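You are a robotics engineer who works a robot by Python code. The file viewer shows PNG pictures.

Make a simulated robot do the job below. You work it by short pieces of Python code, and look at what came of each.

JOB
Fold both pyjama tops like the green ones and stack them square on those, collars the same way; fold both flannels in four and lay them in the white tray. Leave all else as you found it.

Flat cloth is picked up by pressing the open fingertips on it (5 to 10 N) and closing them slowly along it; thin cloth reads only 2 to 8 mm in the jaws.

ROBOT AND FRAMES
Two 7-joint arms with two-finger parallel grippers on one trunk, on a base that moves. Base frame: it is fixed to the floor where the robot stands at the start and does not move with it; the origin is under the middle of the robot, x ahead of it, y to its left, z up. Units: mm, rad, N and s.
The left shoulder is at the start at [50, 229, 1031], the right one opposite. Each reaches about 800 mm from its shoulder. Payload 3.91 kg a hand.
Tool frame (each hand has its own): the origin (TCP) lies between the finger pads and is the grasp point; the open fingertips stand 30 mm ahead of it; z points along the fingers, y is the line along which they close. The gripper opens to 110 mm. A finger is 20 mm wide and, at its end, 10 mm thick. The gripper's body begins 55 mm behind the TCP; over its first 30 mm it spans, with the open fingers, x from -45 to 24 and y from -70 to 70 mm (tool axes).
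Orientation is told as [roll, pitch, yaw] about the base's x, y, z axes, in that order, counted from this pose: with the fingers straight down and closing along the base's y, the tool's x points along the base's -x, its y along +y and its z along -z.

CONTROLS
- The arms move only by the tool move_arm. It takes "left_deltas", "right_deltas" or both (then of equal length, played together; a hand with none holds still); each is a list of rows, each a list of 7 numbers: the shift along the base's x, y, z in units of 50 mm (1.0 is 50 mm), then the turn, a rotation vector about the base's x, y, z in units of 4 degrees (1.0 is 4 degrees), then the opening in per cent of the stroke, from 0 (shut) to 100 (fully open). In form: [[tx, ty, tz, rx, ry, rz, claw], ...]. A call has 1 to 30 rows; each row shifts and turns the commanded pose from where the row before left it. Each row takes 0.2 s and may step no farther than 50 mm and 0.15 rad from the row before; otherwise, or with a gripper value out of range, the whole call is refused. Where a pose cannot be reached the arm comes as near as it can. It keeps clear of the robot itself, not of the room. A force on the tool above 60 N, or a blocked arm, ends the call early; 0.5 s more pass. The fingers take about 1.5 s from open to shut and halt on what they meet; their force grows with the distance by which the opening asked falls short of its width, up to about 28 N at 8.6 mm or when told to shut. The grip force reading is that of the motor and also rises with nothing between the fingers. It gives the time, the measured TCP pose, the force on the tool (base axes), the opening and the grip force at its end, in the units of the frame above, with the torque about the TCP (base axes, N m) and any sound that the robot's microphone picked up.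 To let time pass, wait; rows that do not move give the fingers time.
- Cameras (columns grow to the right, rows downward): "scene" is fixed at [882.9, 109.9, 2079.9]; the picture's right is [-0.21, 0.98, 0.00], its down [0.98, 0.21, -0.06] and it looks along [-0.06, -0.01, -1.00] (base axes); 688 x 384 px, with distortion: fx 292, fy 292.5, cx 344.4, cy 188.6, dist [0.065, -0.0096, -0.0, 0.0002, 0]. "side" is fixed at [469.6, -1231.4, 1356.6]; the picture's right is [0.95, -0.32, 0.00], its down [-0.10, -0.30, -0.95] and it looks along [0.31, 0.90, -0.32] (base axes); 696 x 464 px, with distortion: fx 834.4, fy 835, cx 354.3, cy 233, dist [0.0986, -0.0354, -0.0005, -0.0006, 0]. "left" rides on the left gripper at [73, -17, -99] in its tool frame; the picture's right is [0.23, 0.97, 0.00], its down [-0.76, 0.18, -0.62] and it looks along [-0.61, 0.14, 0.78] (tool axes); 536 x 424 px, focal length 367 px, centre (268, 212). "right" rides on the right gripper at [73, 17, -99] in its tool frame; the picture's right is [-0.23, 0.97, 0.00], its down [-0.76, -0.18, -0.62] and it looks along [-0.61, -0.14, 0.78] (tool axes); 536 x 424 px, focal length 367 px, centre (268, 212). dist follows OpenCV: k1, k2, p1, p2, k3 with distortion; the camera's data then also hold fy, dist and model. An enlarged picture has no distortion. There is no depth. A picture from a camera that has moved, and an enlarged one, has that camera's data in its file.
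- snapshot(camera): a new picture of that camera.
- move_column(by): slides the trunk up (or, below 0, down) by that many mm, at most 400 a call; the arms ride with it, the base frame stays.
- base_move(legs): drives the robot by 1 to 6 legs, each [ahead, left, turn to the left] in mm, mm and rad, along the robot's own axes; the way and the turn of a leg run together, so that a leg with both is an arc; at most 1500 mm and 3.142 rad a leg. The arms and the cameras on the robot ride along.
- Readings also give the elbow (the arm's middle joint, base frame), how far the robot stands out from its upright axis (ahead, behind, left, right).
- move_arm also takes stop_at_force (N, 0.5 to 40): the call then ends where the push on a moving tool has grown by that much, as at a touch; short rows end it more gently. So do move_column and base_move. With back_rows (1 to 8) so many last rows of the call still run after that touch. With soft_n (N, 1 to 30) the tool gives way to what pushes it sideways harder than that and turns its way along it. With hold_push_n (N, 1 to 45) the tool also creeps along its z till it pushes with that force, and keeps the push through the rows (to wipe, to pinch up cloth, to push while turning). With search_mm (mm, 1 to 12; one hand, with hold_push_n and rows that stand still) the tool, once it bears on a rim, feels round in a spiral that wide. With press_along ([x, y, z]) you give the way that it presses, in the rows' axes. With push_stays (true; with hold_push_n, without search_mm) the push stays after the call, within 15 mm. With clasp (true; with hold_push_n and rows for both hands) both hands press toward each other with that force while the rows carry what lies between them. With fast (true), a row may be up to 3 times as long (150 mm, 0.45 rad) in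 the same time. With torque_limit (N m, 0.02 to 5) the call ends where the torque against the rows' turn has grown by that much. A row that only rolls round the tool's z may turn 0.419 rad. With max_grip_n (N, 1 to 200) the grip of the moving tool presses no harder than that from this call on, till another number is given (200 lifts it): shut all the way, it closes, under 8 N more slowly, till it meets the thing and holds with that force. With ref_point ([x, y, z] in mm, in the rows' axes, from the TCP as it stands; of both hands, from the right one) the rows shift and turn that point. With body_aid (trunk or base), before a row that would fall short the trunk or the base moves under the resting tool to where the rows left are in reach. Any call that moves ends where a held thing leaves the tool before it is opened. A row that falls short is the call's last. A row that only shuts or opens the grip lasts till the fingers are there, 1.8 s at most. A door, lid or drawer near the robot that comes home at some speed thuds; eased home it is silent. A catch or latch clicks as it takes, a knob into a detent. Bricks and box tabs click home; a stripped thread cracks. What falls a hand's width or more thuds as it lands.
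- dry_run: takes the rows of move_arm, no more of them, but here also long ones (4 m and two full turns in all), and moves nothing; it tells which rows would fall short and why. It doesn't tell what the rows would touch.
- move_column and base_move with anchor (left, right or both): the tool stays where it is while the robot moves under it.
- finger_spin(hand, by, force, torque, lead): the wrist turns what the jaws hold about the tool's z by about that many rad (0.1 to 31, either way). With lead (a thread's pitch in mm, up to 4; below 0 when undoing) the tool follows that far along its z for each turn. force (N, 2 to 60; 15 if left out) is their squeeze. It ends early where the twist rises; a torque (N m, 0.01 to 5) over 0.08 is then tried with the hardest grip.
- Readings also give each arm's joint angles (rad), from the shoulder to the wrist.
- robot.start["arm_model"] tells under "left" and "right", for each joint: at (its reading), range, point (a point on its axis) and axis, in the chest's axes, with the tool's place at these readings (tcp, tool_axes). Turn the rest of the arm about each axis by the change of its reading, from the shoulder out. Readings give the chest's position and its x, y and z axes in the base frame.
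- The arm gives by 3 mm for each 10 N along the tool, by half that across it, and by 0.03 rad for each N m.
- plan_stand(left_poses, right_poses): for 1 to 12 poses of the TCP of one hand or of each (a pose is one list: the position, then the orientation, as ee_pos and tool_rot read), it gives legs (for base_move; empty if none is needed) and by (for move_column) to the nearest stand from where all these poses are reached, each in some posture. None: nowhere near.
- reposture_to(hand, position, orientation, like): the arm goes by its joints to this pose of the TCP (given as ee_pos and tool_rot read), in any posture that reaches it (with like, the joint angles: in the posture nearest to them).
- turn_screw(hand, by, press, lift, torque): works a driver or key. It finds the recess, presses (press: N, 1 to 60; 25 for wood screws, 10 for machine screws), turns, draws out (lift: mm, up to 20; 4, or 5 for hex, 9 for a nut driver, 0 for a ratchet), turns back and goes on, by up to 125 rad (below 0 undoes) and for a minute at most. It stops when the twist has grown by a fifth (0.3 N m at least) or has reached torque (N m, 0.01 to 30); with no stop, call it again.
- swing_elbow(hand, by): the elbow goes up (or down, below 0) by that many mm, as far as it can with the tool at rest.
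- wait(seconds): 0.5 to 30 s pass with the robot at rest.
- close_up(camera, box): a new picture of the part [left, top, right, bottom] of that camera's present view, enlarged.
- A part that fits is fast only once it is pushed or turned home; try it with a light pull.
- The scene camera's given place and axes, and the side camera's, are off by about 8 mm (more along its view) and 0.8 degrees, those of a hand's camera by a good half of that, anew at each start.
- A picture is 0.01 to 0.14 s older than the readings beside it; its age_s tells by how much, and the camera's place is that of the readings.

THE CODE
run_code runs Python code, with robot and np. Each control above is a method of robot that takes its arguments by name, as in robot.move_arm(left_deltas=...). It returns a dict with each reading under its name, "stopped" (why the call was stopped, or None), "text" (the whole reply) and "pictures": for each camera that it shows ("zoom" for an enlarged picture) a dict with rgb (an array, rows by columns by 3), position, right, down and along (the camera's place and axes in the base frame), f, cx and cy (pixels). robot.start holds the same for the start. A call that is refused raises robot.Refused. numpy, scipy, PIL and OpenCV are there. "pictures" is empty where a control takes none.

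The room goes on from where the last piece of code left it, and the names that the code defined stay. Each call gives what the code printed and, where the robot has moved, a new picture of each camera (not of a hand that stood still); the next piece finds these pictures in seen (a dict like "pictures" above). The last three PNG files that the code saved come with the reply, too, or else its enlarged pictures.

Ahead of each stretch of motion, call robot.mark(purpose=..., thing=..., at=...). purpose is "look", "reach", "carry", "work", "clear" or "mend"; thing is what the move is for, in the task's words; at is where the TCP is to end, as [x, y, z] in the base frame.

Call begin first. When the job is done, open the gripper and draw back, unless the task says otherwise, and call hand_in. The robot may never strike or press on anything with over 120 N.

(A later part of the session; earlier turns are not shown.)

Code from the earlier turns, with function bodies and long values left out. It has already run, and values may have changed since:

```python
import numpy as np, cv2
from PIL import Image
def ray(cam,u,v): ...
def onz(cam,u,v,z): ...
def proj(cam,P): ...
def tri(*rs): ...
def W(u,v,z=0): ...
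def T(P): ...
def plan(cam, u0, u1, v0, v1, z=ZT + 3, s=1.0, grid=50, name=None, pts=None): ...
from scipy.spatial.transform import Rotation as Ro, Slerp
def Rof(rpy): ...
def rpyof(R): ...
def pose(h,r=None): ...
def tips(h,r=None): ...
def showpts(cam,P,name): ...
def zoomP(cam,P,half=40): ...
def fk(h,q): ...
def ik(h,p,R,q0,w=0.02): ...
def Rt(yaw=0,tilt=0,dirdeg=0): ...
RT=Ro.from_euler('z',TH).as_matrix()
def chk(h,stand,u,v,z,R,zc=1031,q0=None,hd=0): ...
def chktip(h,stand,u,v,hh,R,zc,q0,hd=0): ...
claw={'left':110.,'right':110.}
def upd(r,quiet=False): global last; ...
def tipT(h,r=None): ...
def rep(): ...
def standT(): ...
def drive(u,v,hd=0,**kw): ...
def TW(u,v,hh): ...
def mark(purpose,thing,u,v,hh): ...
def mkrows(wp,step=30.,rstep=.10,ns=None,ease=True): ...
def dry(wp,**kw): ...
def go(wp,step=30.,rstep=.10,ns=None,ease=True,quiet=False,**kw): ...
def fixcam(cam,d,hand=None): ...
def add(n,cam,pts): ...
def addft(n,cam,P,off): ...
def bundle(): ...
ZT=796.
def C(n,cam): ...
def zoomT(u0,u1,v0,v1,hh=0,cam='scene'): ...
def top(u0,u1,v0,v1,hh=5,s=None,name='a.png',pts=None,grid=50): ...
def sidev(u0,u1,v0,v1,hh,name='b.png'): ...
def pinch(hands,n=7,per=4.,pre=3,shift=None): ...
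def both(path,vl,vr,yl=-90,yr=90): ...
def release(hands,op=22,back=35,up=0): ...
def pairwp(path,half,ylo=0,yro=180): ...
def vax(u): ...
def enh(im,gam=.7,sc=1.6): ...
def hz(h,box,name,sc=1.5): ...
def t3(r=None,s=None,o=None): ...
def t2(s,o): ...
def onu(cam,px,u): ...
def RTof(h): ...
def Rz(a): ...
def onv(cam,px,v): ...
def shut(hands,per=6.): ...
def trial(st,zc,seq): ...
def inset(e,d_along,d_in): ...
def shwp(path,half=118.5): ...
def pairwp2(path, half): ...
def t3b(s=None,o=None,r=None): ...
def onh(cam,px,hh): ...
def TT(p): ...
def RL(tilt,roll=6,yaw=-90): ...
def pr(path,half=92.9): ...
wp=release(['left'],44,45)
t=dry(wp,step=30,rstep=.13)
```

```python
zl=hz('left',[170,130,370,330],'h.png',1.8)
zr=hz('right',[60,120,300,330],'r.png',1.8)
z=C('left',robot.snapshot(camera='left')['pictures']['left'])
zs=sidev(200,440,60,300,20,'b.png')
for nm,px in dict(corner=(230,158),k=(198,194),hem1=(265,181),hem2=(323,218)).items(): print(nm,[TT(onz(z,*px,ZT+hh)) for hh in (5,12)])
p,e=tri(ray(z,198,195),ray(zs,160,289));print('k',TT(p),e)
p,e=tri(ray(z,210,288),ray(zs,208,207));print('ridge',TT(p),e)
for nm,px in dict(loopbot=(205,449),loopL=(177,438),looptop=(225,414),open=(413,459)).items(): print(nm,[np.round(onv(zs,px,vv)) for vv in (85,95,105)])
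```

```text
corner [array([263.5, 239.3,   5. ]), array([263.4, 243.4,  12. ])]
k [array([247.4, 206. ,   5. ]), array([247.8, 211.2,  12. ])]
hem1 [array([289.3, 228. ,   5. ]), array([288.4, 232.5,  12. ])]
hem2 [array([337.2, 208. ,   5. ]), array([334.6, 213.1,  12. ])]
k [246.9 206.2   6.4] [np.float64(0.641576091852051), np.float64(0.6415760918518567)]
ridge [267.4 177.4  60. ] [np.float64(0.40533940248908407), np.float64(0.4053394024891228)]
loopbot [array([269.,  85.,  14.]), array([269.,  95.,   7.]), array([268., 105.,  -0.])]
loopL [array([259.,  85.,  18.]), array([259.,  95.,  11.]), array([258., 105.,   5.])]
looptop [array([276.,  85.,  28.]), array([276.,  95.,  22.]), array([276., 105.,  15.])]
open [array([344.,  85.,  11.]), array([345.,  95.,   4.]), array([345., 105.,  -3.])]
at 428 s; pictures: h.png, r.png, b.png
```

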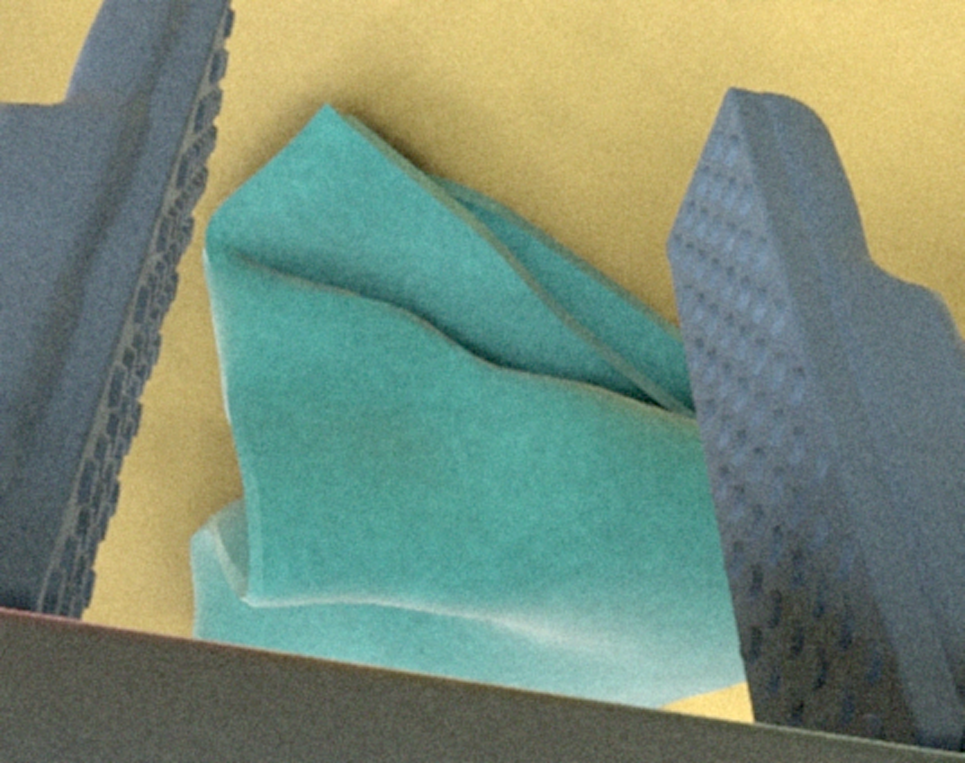

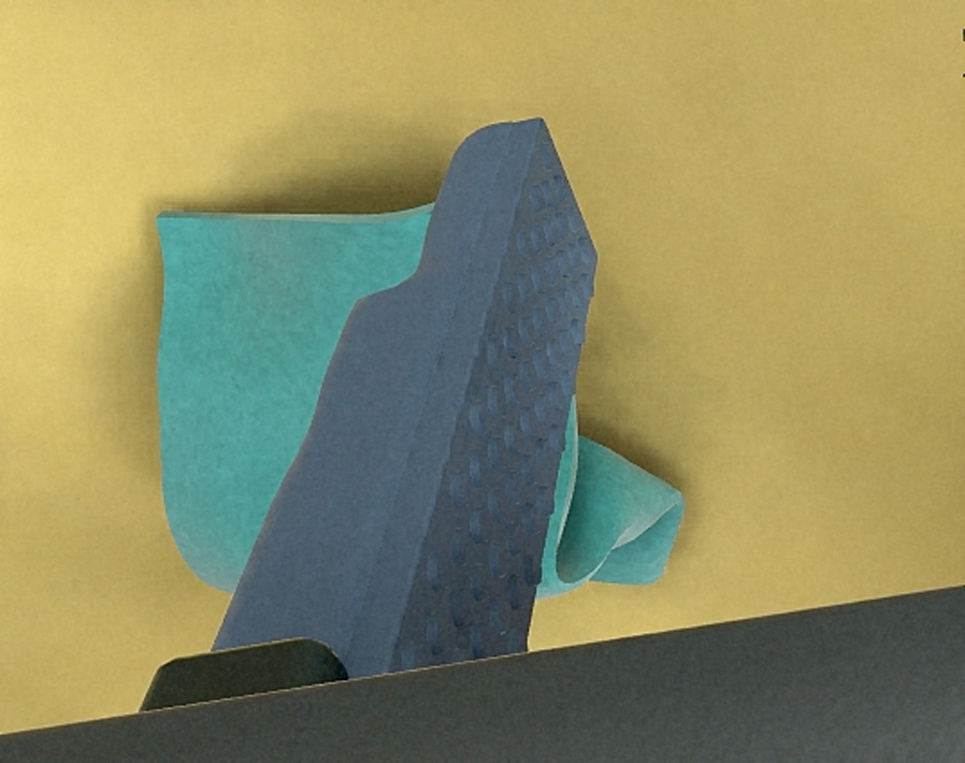

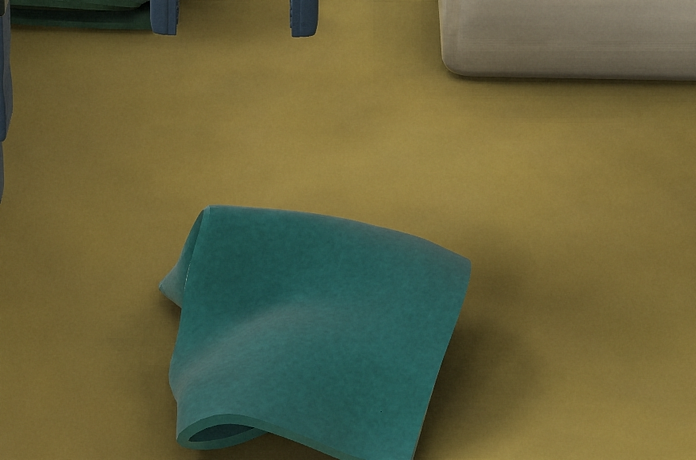

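```python
mark('mend','teal flannel',270,226,10)
wp={'left':[(272,245,55,Rt(-105,0),16),(270,227,24,Rt(-114,0),4),(270,226,12.5,Rt(-114,0),4)]}
t=dry(wp,step=24)
def slide(h,d,yaw,n,push=4,pre=3):
    a=np.zeros((pre+n,7));a[:,6]=claw[h]/1.1
    w=np.ones(n);w[0]=w[-1]=.5;w/=w.sum()
    a[pre:,:3]=np.outer(w,RT@np.array([d[0],d[1],0.]))/50;a[pre:,5]=w*yaw/4
    return upd(robot.move_arm(**{h+'_deltas':a.tolist()},hold_push_n=push))
if 'every row is in reach' in t:
    go(wp,step=24)
    hz('left',[100,40,440,330],'c.png',1.6)
    mark('mend','teal flannel',255,345,10)
    slide('left',(-15,120),24,11,push=4,pre=3)
    sidev(200,440,90,370,20,'b.png')
    top(180,440,60,400,10,name='a.png',grid=25)
```

```text
6 rows: every row is in reach
t 429.3 stopped: None | base [-155.35  303.19    0.26]
  left tip [269.5 225.8  12.9] z [ 0.  0. -1.] y [ 0.91 -0.41  0.  ] w 4.2 g 0.4 F [0.4 0.3 0.9] q [ 1.23  0.01 -1.51  1.38  1.22 -1.56 -0.64]
  right tip [170.3  25.2 144.3] z [-0.  0. -1.] y [-1.  0.  0.] w 44.8 g 0.1 F [-0.   0.3  0.1] q [ 1.72  1.3  -1.66  2.32  1.64 -1.58 -0.55]
  > left joints allow a turn about the tool's z of: [2.269, -4.014]
t 432.5 stopped: None | base [-155.35  303.19    0.26]
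  left tip [254.7 345.7   9.9] z [ 0.01  0.   -1.  ] y [ 1. -0.  0.] w 4.2 g 0.1 F [ 0.1 -0.8  3.5] q [ 1.16  0.39 -1.45  1.75  1.18 -1.6  -0.25]
  right tip [170.1  24.9 144.2] z [-0.  0. -1.] y [-1.  0.  0.] w 44.8 g 0.0 F [ 0.   0.2 -0.3] q [ 1.72  1.3  -1.66  2.32  1.64 -1.58 -0.55]
  > left joints allow a turn about the tool's z of: [2.793, -3.491]
at 433 s; pictures: scene, left, side, c.png, b.png, a.png
```

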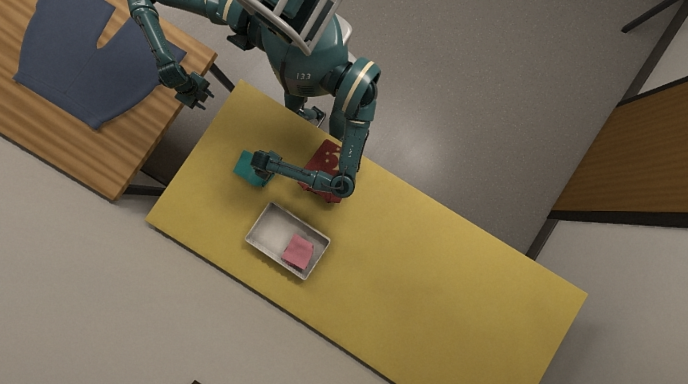

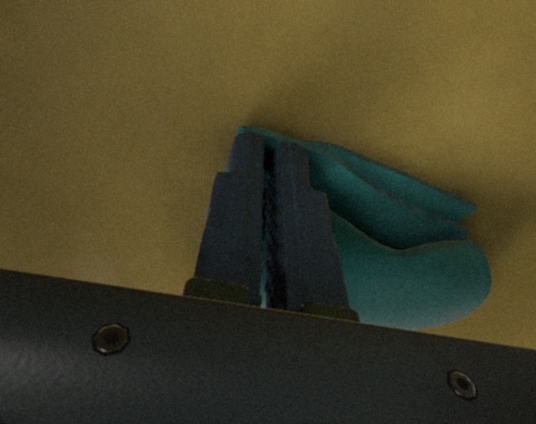

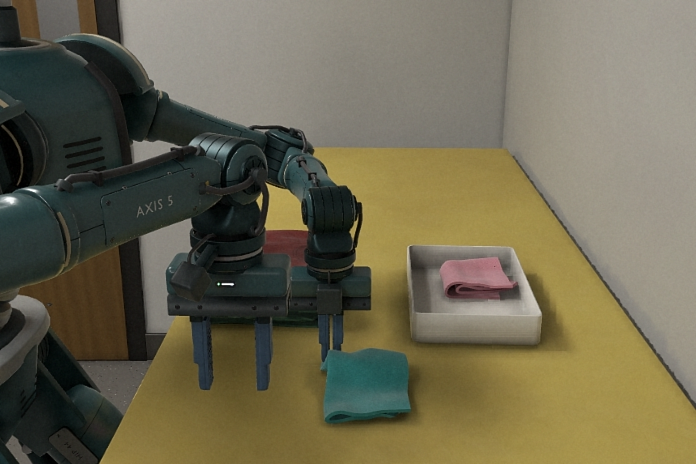

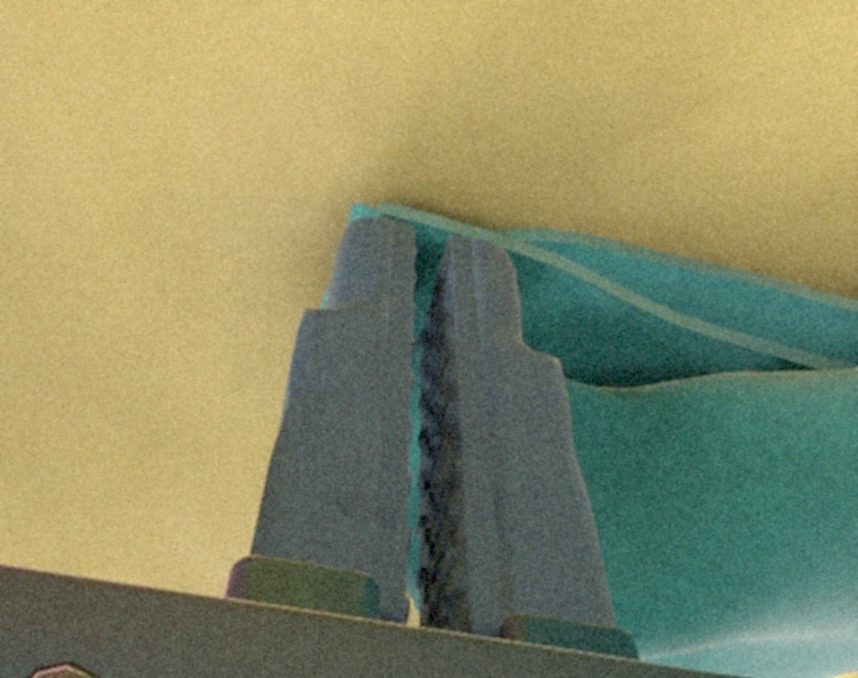

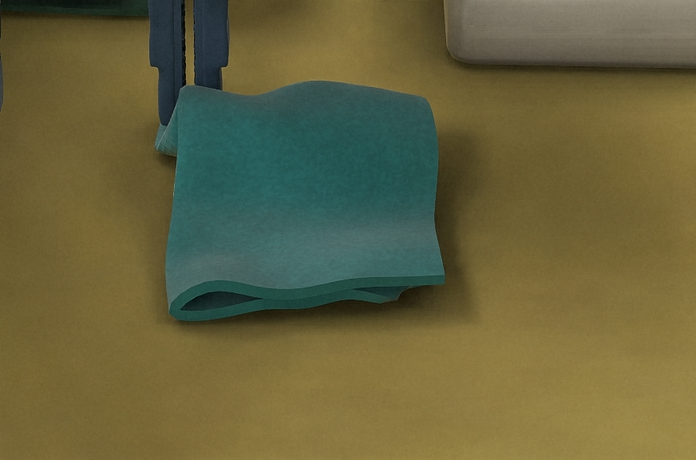

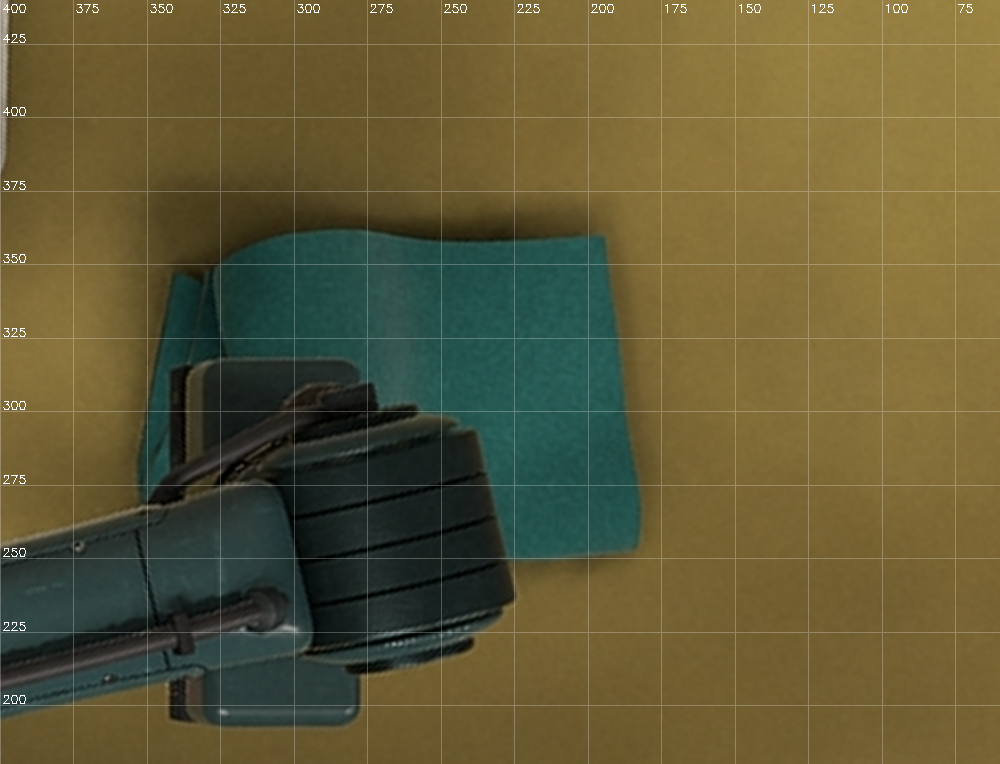

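```python
mark('mend','teal flannel',298,207,10)
wp={'right':[(225,100,120,Rt(91,0),48),(290,195,62,Rt(94,0),50),(298,207,32,Rt(95,0),50),(298,207,10,Rt(95,0),50)]}
t=dry(wp,step=30)
if 'every row is in reach' in t:
    go(wp,step=30)
    hz('right',[0,0,536,424],'c.png',1.6)
    mark('mend','teal flannel',298,149,8)
    slide('right',(0,-58),-4,8,push=4,pre=3)
    sidev(200,440,90,370,20,'b.png')
    top(180,440,60,400,10,name='a.png',grid=25)
```

```text
11 rows: every row is in reach
t 435.3 stopped: None | base [-155.35  303.19    0.26]
  left tip [254.9 346.    9.9] z [ 0.01  0.   -1.  ] y [ 1. -0.  0.] w 4.2 g 0.0 F [ 0.1 -0.3  3.3] q [ 1.16  0.39 -1.45  1.75  1.18 -1.6  -0.25]
  right tip [298.2 208.   10.9] z [ 0.01  0.   -1.  ] y [-1.   -0.09 -0.01] w 47.9 g 0.3 F [0.2 0.2 1.6] q [ 1.44  0.49 -1.77  1.66  1.43 -1.32 -0.45]
  > right joints allow a turn about the tool's z of: [3.491, -2.443]
t 438.3 stopped: None | base [-155.35  303.19    0.26]
  left tip [254.7 346.1   9.9] z [ 0.01  0.   -1.  ] y [ 1. -0.  0.] w 4.2 g 0.0 F [ 0.1 -0.7  3.2] q [ 1.16  0.39 -1.45  1.75  1.18 -1.6  -0.25]
  right tip [298.3 149.6   9.5] z [ 0.  0. -1.] y [-1.   -0.01 -0.  ] w 47.9 g 0.7 F [-0.1  1.9  4.1] q [ 1.44  0.65 -1.77  1.73  1.42 -1.31 -0.48]
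  > right joints allow a turn about the tool's z of: [3.491, -2.443]
at 438 s; pictures: scene, right, side, c.png, b.png, a.png
```

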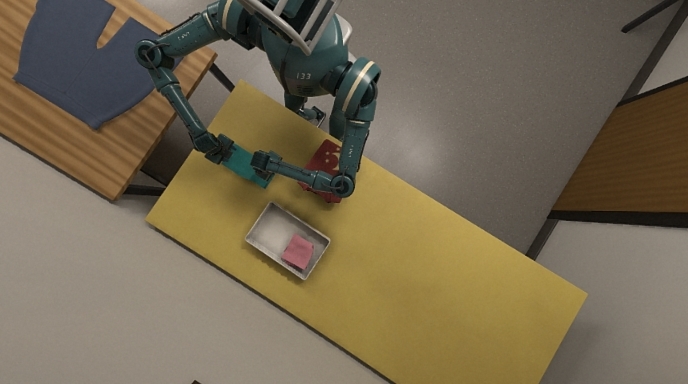

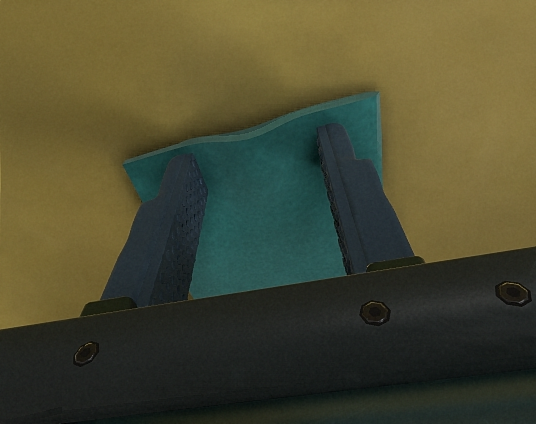

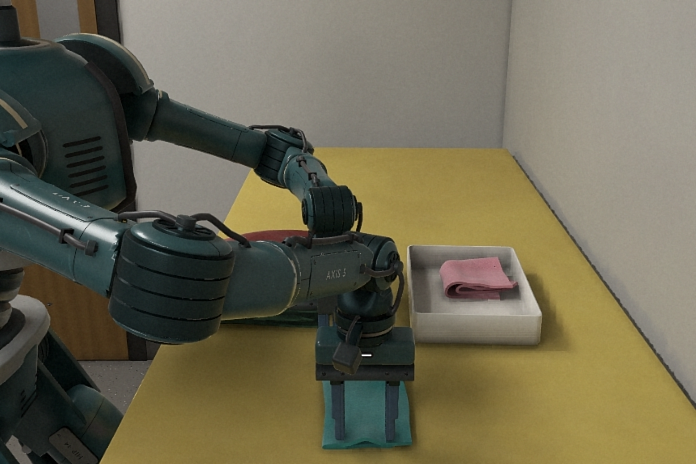

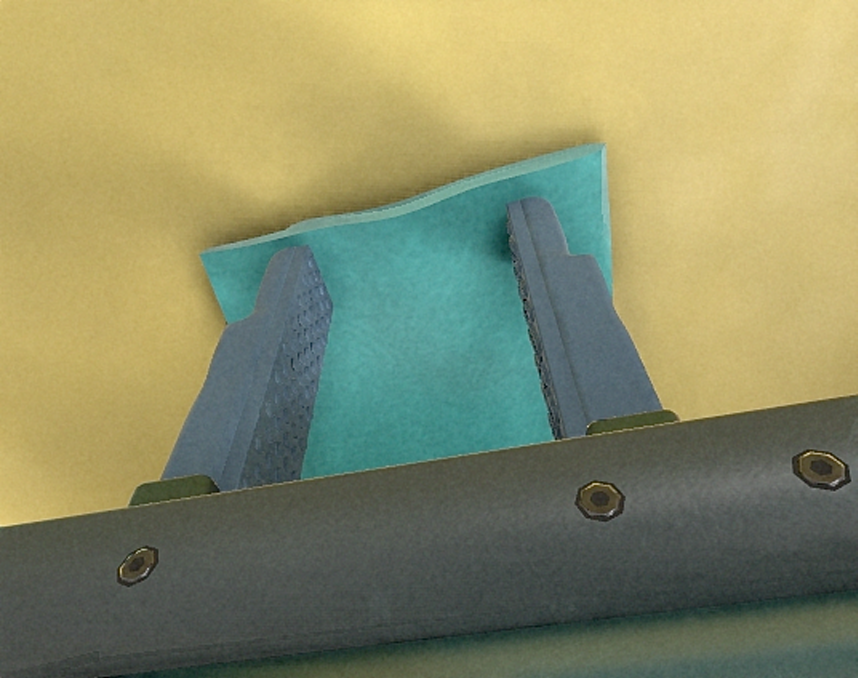

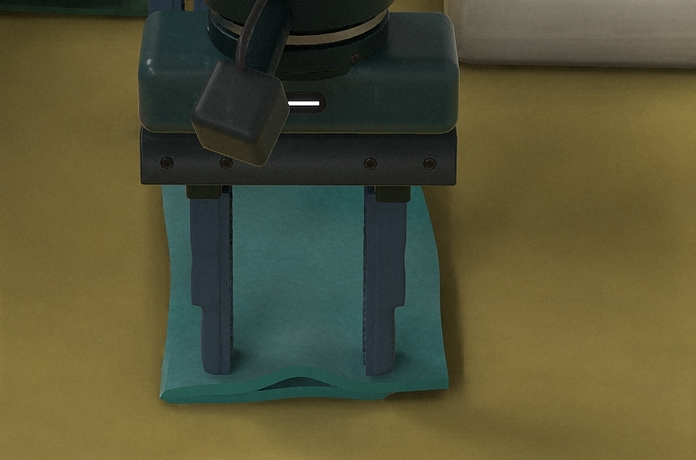

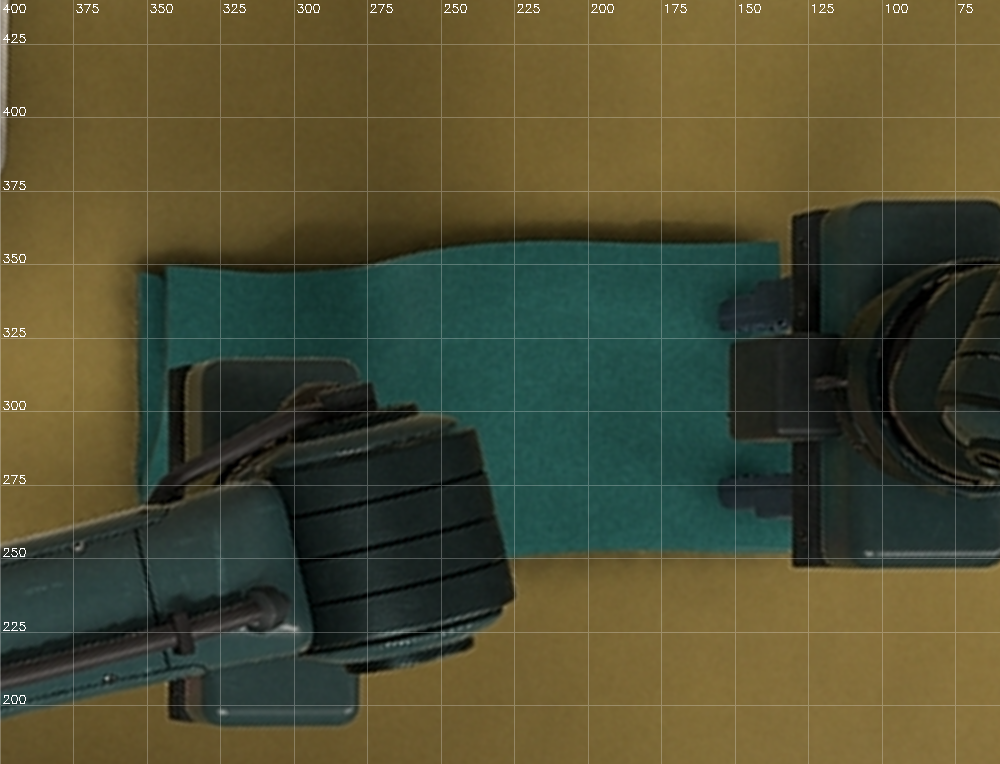

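```python
zs=sidev(300,380,125,160,6,'b.png')
Image.fromarray(enh(zs['rgb'],sc=1.5)).save('b.png')
hz('right',[100,100,300,240],'r.png',1.8)
hz('left',[200,80,536,340],'h.png',1.8)
```

```text
at 438 s; pictures: b.png, r.png, h.png
```

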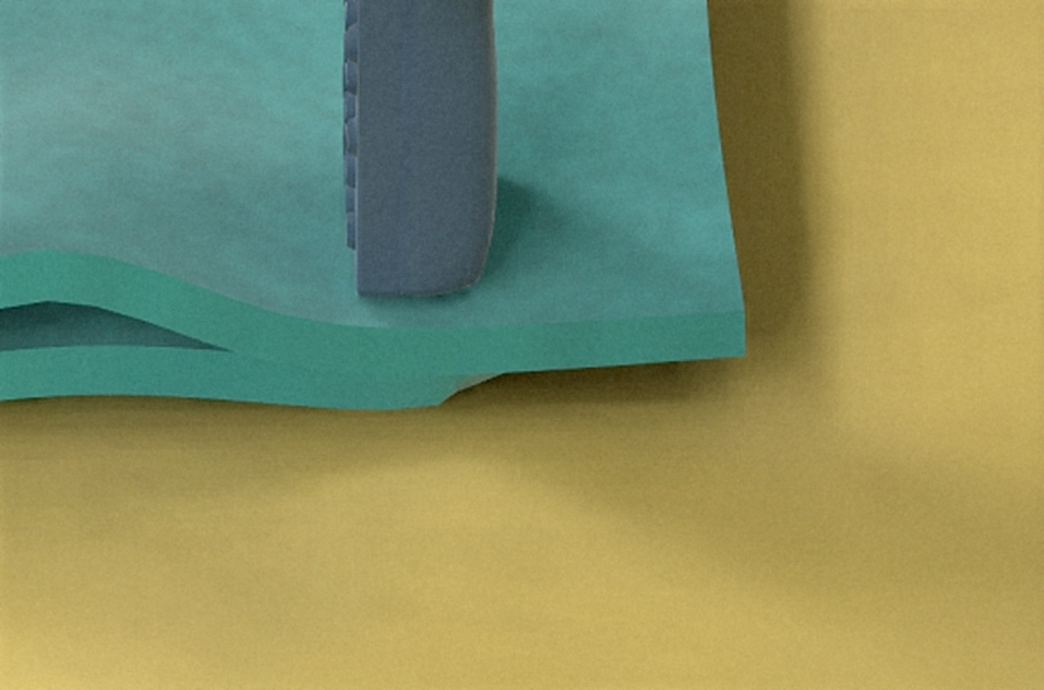

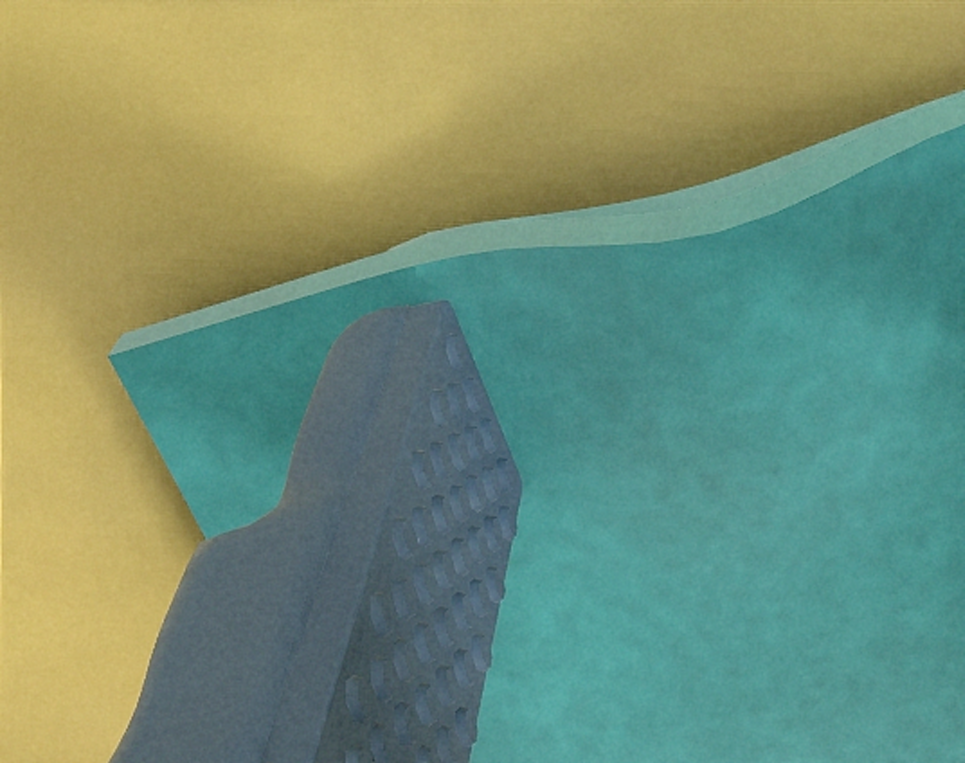

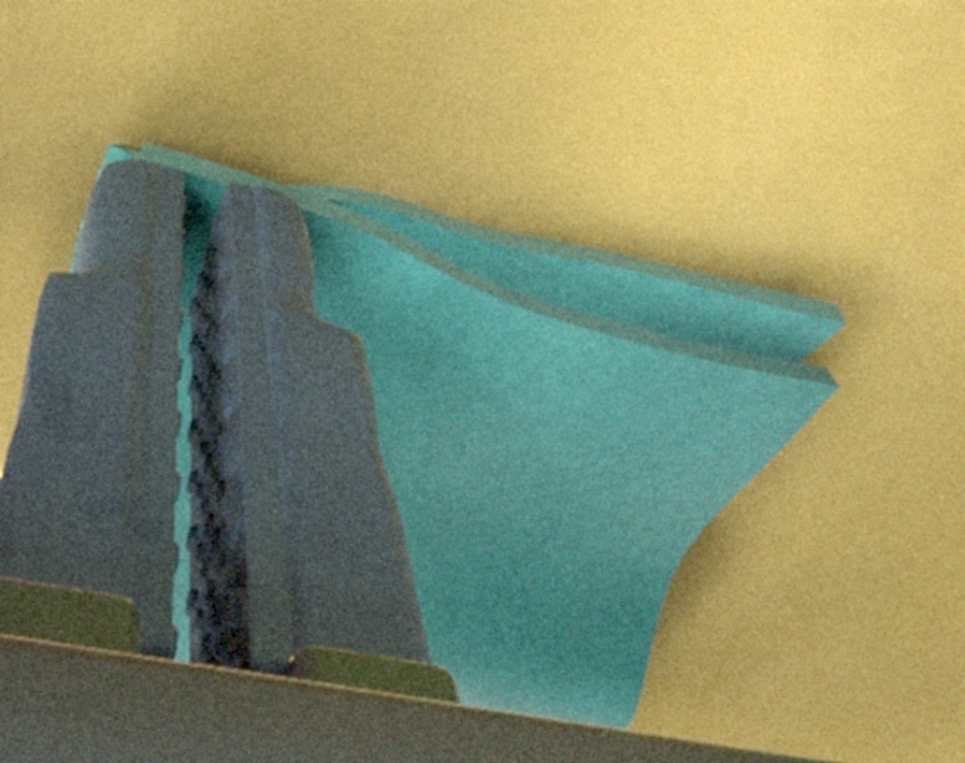

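```python
def HR(yaw,lean,tilt=0,tdir=0):
    return Rt(yaw,tilt,tdir)@Ro.from_euler('y',-lean,degrees=True).as_matrix()
def pw(path):
    """(u,v,h,phi,half,lean,tilt,opening); phi = direction from the middle to the left hand"""
    wp={'left':[],'right':[]}
    for (u,v,hh,phi,half,lean,tilt,op) in path:
        d=np.array([np.cos(np.radians(phi)),np.sin(np.radians(phi))])*half
        wp['left'].append((u+d[0],v+d[1],hh+1,HR(phi-180,lean,tilt,phi-90),op))
        wp['right'].append((u-d[0],v-d[1],hh-1,HR(phi,lean,tilt,phi-90),op))
    return wp
for half,lean in [(33,10),(33,13),(33,16),(36,12)]:
    w=pw([(285,246,62,112,88,3,0,50),(297,243,70,150,56,lean*.8,0,72),(301.5,242,52,182,half,lean,0,84),(301.5,242,12,182,half,lean,0,84)])
    w['left'].insert(0,(255,346,36,None,14));w['right'].insert(0,(298,149.6,36,None,50))
    print(half,lean);t=dry(w,step=30,rstep=.13)
```

```text
33 10
16 rows: every row is in reach
33 13
16 rows: every row is in reach
33 16
16 rows: every row is in reach
36 12
16 rows: every row is in reach
at 438 s; pictures: scene, side
```

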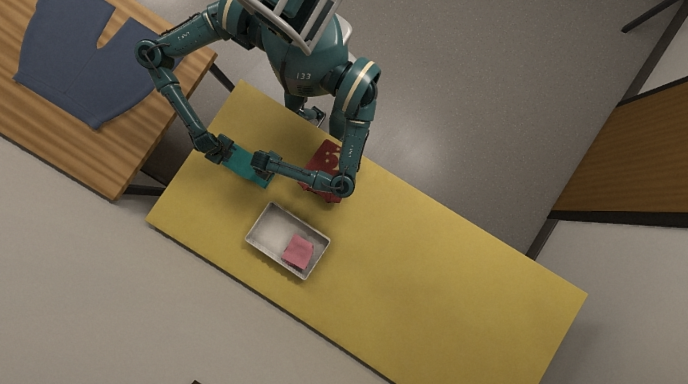

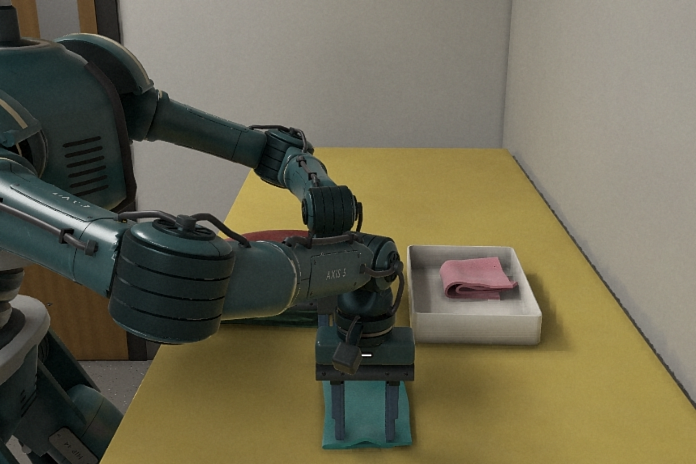

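```python
w=pw([(285,246,62,112,88,4,0,50),(297,243,70,150,58,12,0,72),(301.5,242,46,182,34,14,0,84)])
w['left'].insert(0,(255,346,36,None,14));w['right'].insert(0,(298,149.6,36,None,50))
mark('reach','teal flannel',268,241,47)
go(w,step=30,rstep=.12)
sidev(180,440,120,380,60,'b.png')
a=robot.snapshot(camera='left')['pictures']['left'];b=robot.snapshot(camera='right')['pictures']['right']
Image.fromarray(np.hstack([enh(a['rgb'],sc=1.5),enh(b['rgb'],sc=1.5)])).save('h.png')
```

```text
t 442.0 stopped: None | base [-155.35  303.19    0.26]
  left tip [268.  241.1  46. ] z [ 0.24  0.01 -0.97] y [-0.04  1.   -0.  ] w 84.5 g 0.0 F [0.2 0.1 0.3] q [ 1.07  0.06 -1.32  1.66  0.82 -1.78  1.46]
  right tip [335.5 243.2  43. ] z [-0.23 -0.01 -0.97] y [ 0.04 -1.    0.  ] w 83.6 g 0.0 F [ 0.5 -0.5  0.3] q [ 1.44  0.24 -1.66  1.18  1.69 -1.56 -2.25]
  > left joints allow a turn about the tool's z of: [4.712, -1.92]
  > right joints allow a turn about the tool's z of: [5.236, -0.698]
at 442 s; pictures: scene, right, left, side, b.png, h.png
```

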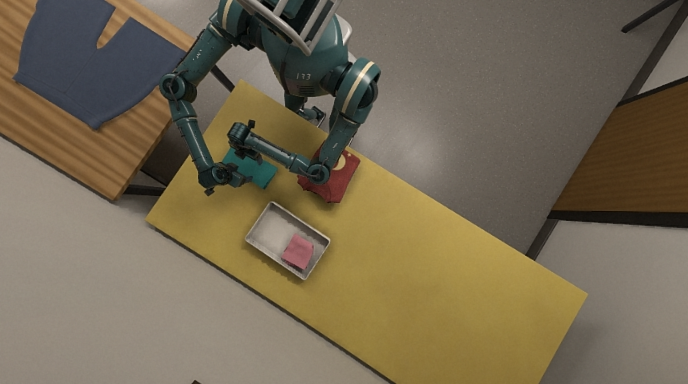

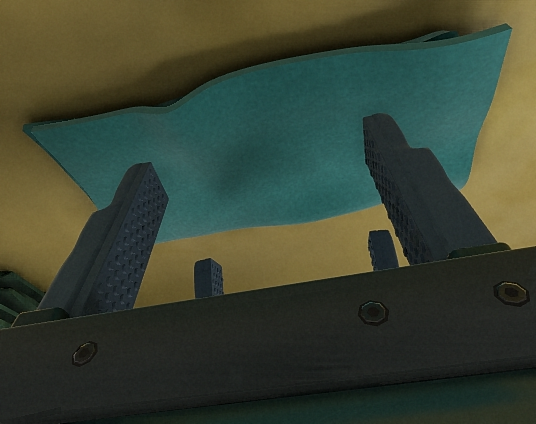

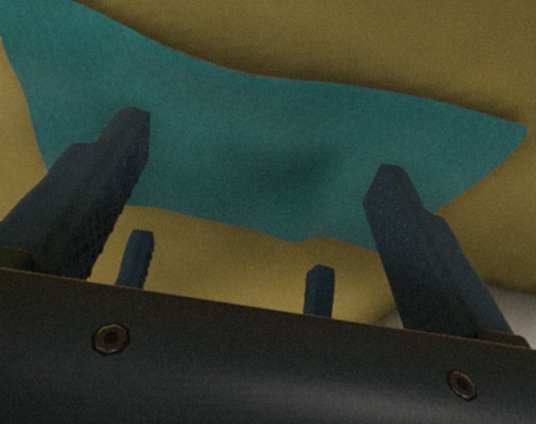

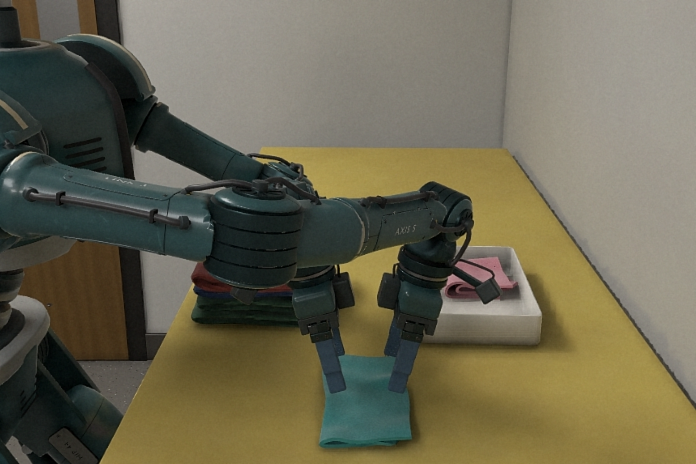

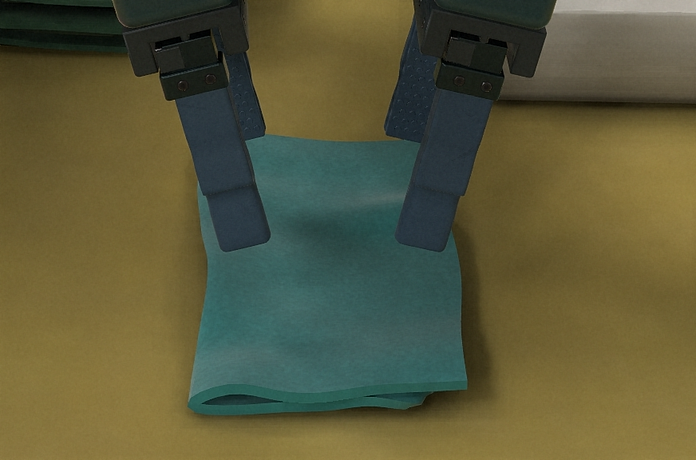

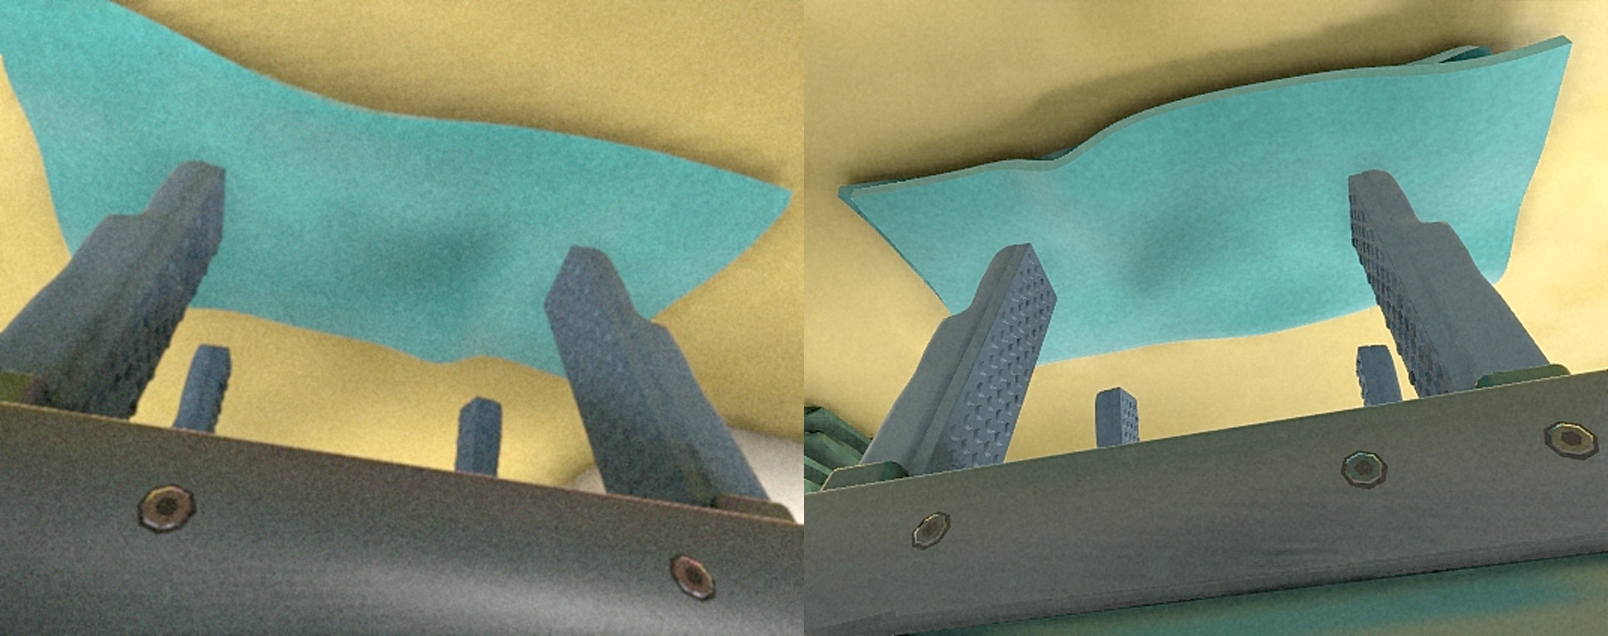

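```python
zl=C('left',robot.snapshot(camera='left')['pictures']['left']);zr=C('right',robot.snapshot(camera='right')['pictures']['right'])
for nm,px in dict(cL=(527,130),f0=(100,12),f1=(170,49),fM=(260,77),f2=(380,90),f3=(440,104),o1=(130,205),o2=(290,241),o3=(375,251)).items(): print('L',nm,TT(onz(zl,*px,ZT+9)))
for nm,px in dict(oL=(32,129),oLb=(23,128),oR=(512,29),cR=(466,188),o1=(130,111),o2=(260,68),o3=(370,50),ob=(445,33),f1=(160,242),f2=(290,224),f3=(380,204)).items(): print('R',nm,TT(onz(zr,*px,ZT+7)))
hz('right',[380,0,536,100],'r.png',1.8)
```

```text
L cL [243.8 355.9   9. ]
L f0 [247.7 170.8   9. ]
L f1 [254.4 196.9   9. ]
L fM [255.3 234.1   9. ]
L f2 [245.6 283.8   9. ]
L f3 [243.9 311.3   9. ]
L o1 [364.8 179.3   9. ]
L o2 [367.6 284.5   9. ]
L o3 [358.6 342.8   9. ]
R oL [343.7 353.5   7. ]
R oLb [345.2 357.2   7. ]
R oR [346.3 131.4   7. ]
R cR [241. 125.   7.]
R o1 [343.1 303.3   7. ]
R o2 [351.6 238.6   7. ]
R o3 [349.7 190.7   7. ]
R ob [350.6 159.6   7. ]
R f1 [234.6 334.6   7. ]
R f2 [231.7 240.9   7. ]
R f3 [238.4 179.5   7. ]
at 442 s; pictures: r.png
```

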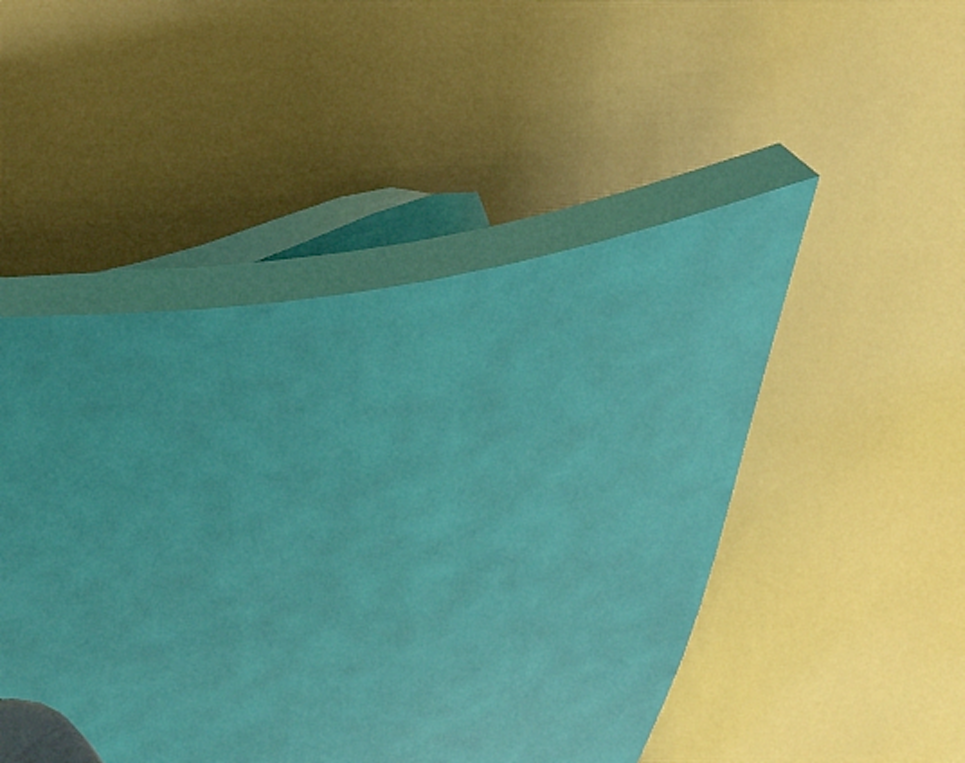

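```python
mark('work','teal flannel',268,241,12)
go({'left':[(268,241,13.5,HR(2.5,12),84)],'right':[(331,243,11,HR(182.5,12),84)]},step=20)
pinch(['left','right'],n=9,per=5.,pre=3)
sidev(200,440,130,350,25,'b.png')
a=robot.snapshot(camera='left')['pictures']['left'];b=robot.snapshot(camera='right')['pictures']['right']
Image.fromarray(np.hstack([enh(a['rgb'],sc=1.5),enh(b['rgb'],sc=1.5)])).save('h.png')
```

```text
t 443.0 stopped: None | base [-155.35  303.19    0.26]
  left tip [267.9 241.5  13.1] z [ 0.21  0.01 -0.98] y [-0.04  1.    0.  ] w 84.5 g 0.0 F [0.3 0.2 0.8] q [ 1.02  0.06 -1.34  1.6   0.81 -1.72  1.42]
  right tip [331.  242.6  11.7] z [-0.22 -0.01 -0.98] y [ 0.05 -1.    0.  ] w 83.6 g 0.1 F [ 0.4 -0.7  1.2] q [ 1.39  0.25 -1.68  1.19  1.64 -1.5  -2.25]
  > left joints allow a turn about the tool's z of: [4.712, -2.094]
  > right joints allow a turn about the tool's z of: [5.236, -0.698]
t 450.2 stopped: None | base [-155.35  303.19    0.26]
  left tip [270.  241.6  10.6] z [ 0.22  0.01 -0.98] y [-0.04  1.    0.  ] w 9.9 g 27.7 F [1.1 3.1 9.5] q [ 1.01  0.06 -1.34  1.59  0.79 -1.71  1.42]
  right tip [329.8 242.6   9. ] z [-0.21 -0.01 -0.98] y [ 0.05 -1.    0.  ] w 16.9 g 28.0 F [-1.3 -2.3  9.5] q [ 1.38  0.25 -1.67  1.19  1.62 -1.5  -2.25]
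  > left joints allow a turn about the tool's z of: [4.712, -2.094]
  > right joints allow a turn about the tool's z of: [5.236, -0.698]
at 450 s; pictures: scene, right, left, side, b.png, h.png
```

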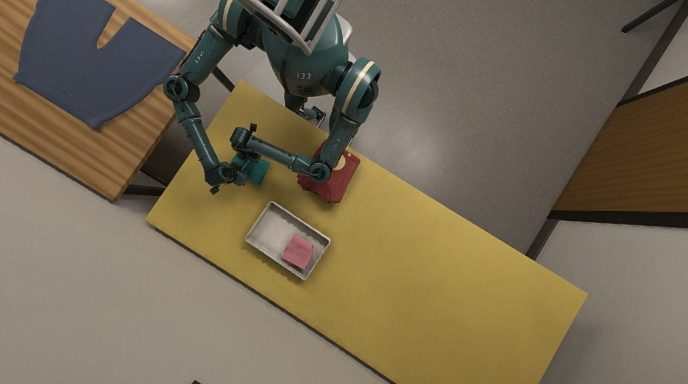

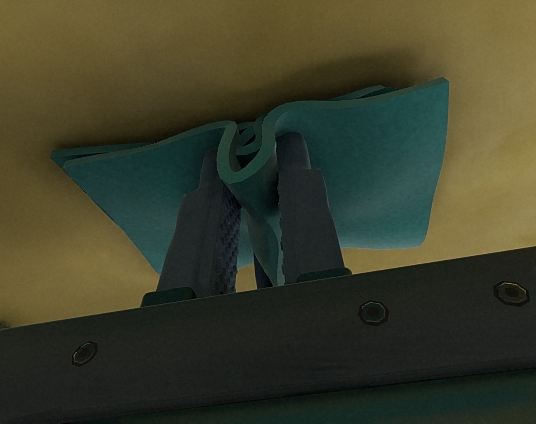

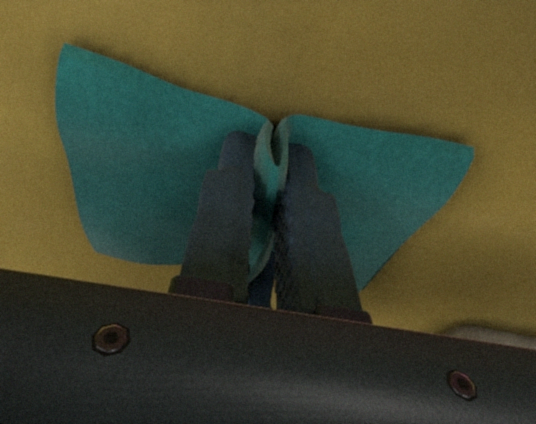

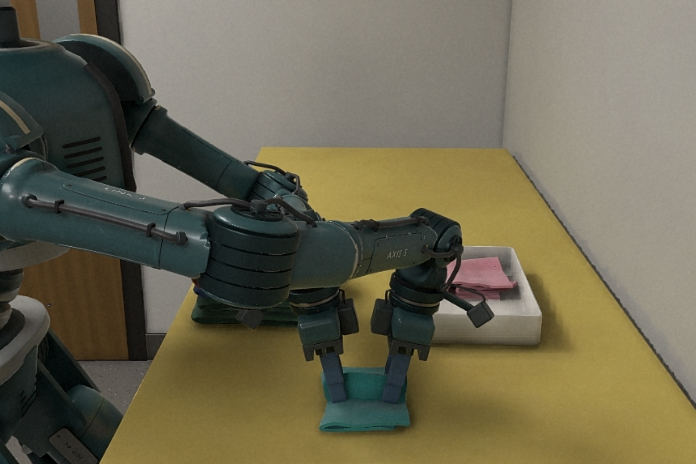

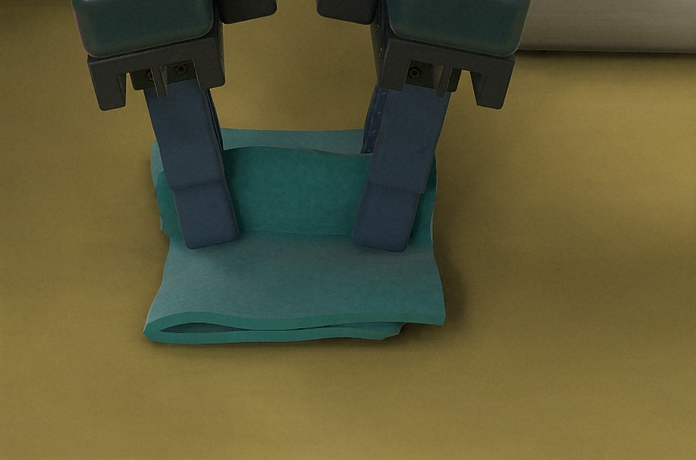

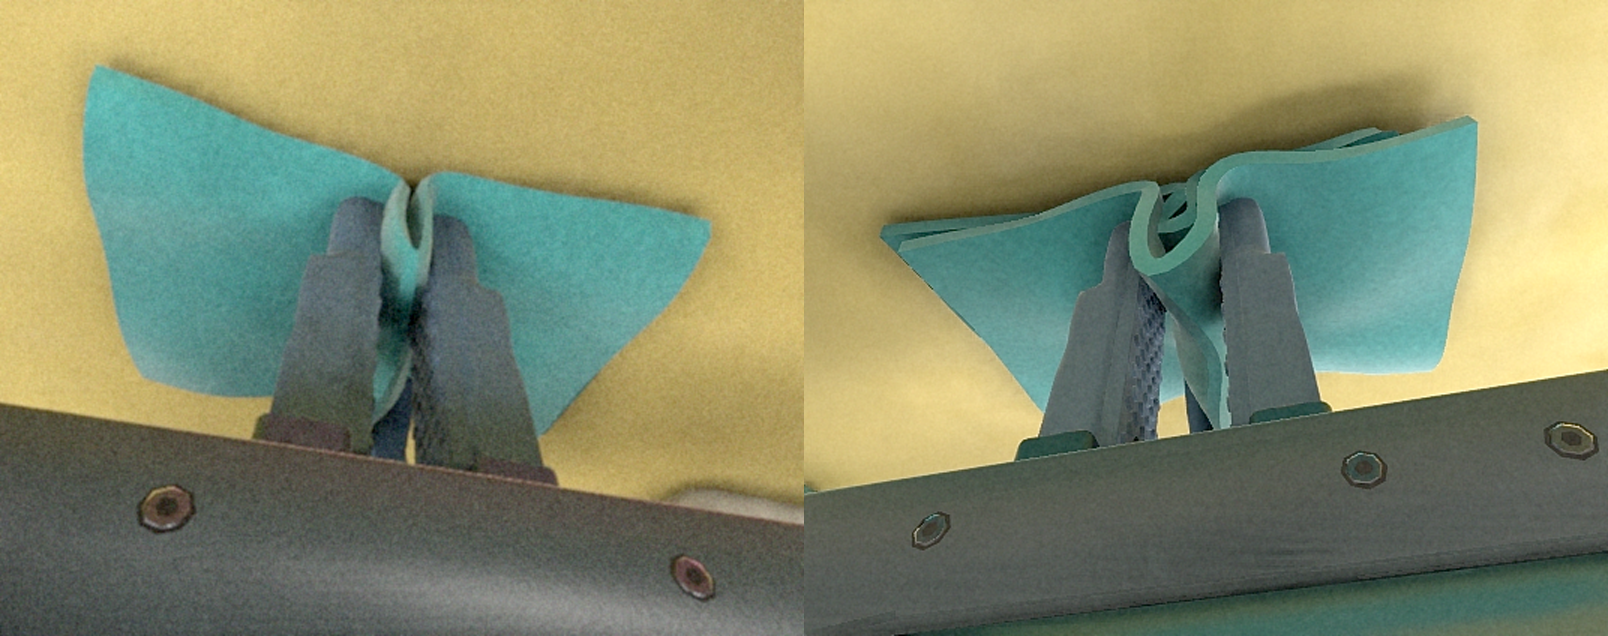

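```python
zl=C('left',robot.snapshot(camera='left')['pictures']['left']);zr=C('right',robot.snapshot(camera='right')['pictures']['right'])
for nm,px in dict(cR=(64,44),cL=(474,151)).items(): print('L',nm,TT(onz(zl,*px,ZT+8)))
for nm,px in dict(oL=(63,167),oLb=(51,157),oR=(448,82)).items(): print('R',nm,TT(onz(zr,*px,ZT+7)))
hz('right',[190,90,330,210],'r.png',1.8)
```

```text
L cR [244.1 172.2   8. ]
L cL [241.5 313.9   8. ]
R oL [338.8 326.    7. ]
R oLb [344.8 327.4   7. ]
R oR [347.3 170.5   7. ]
at 450 s; pictures: r.png
```

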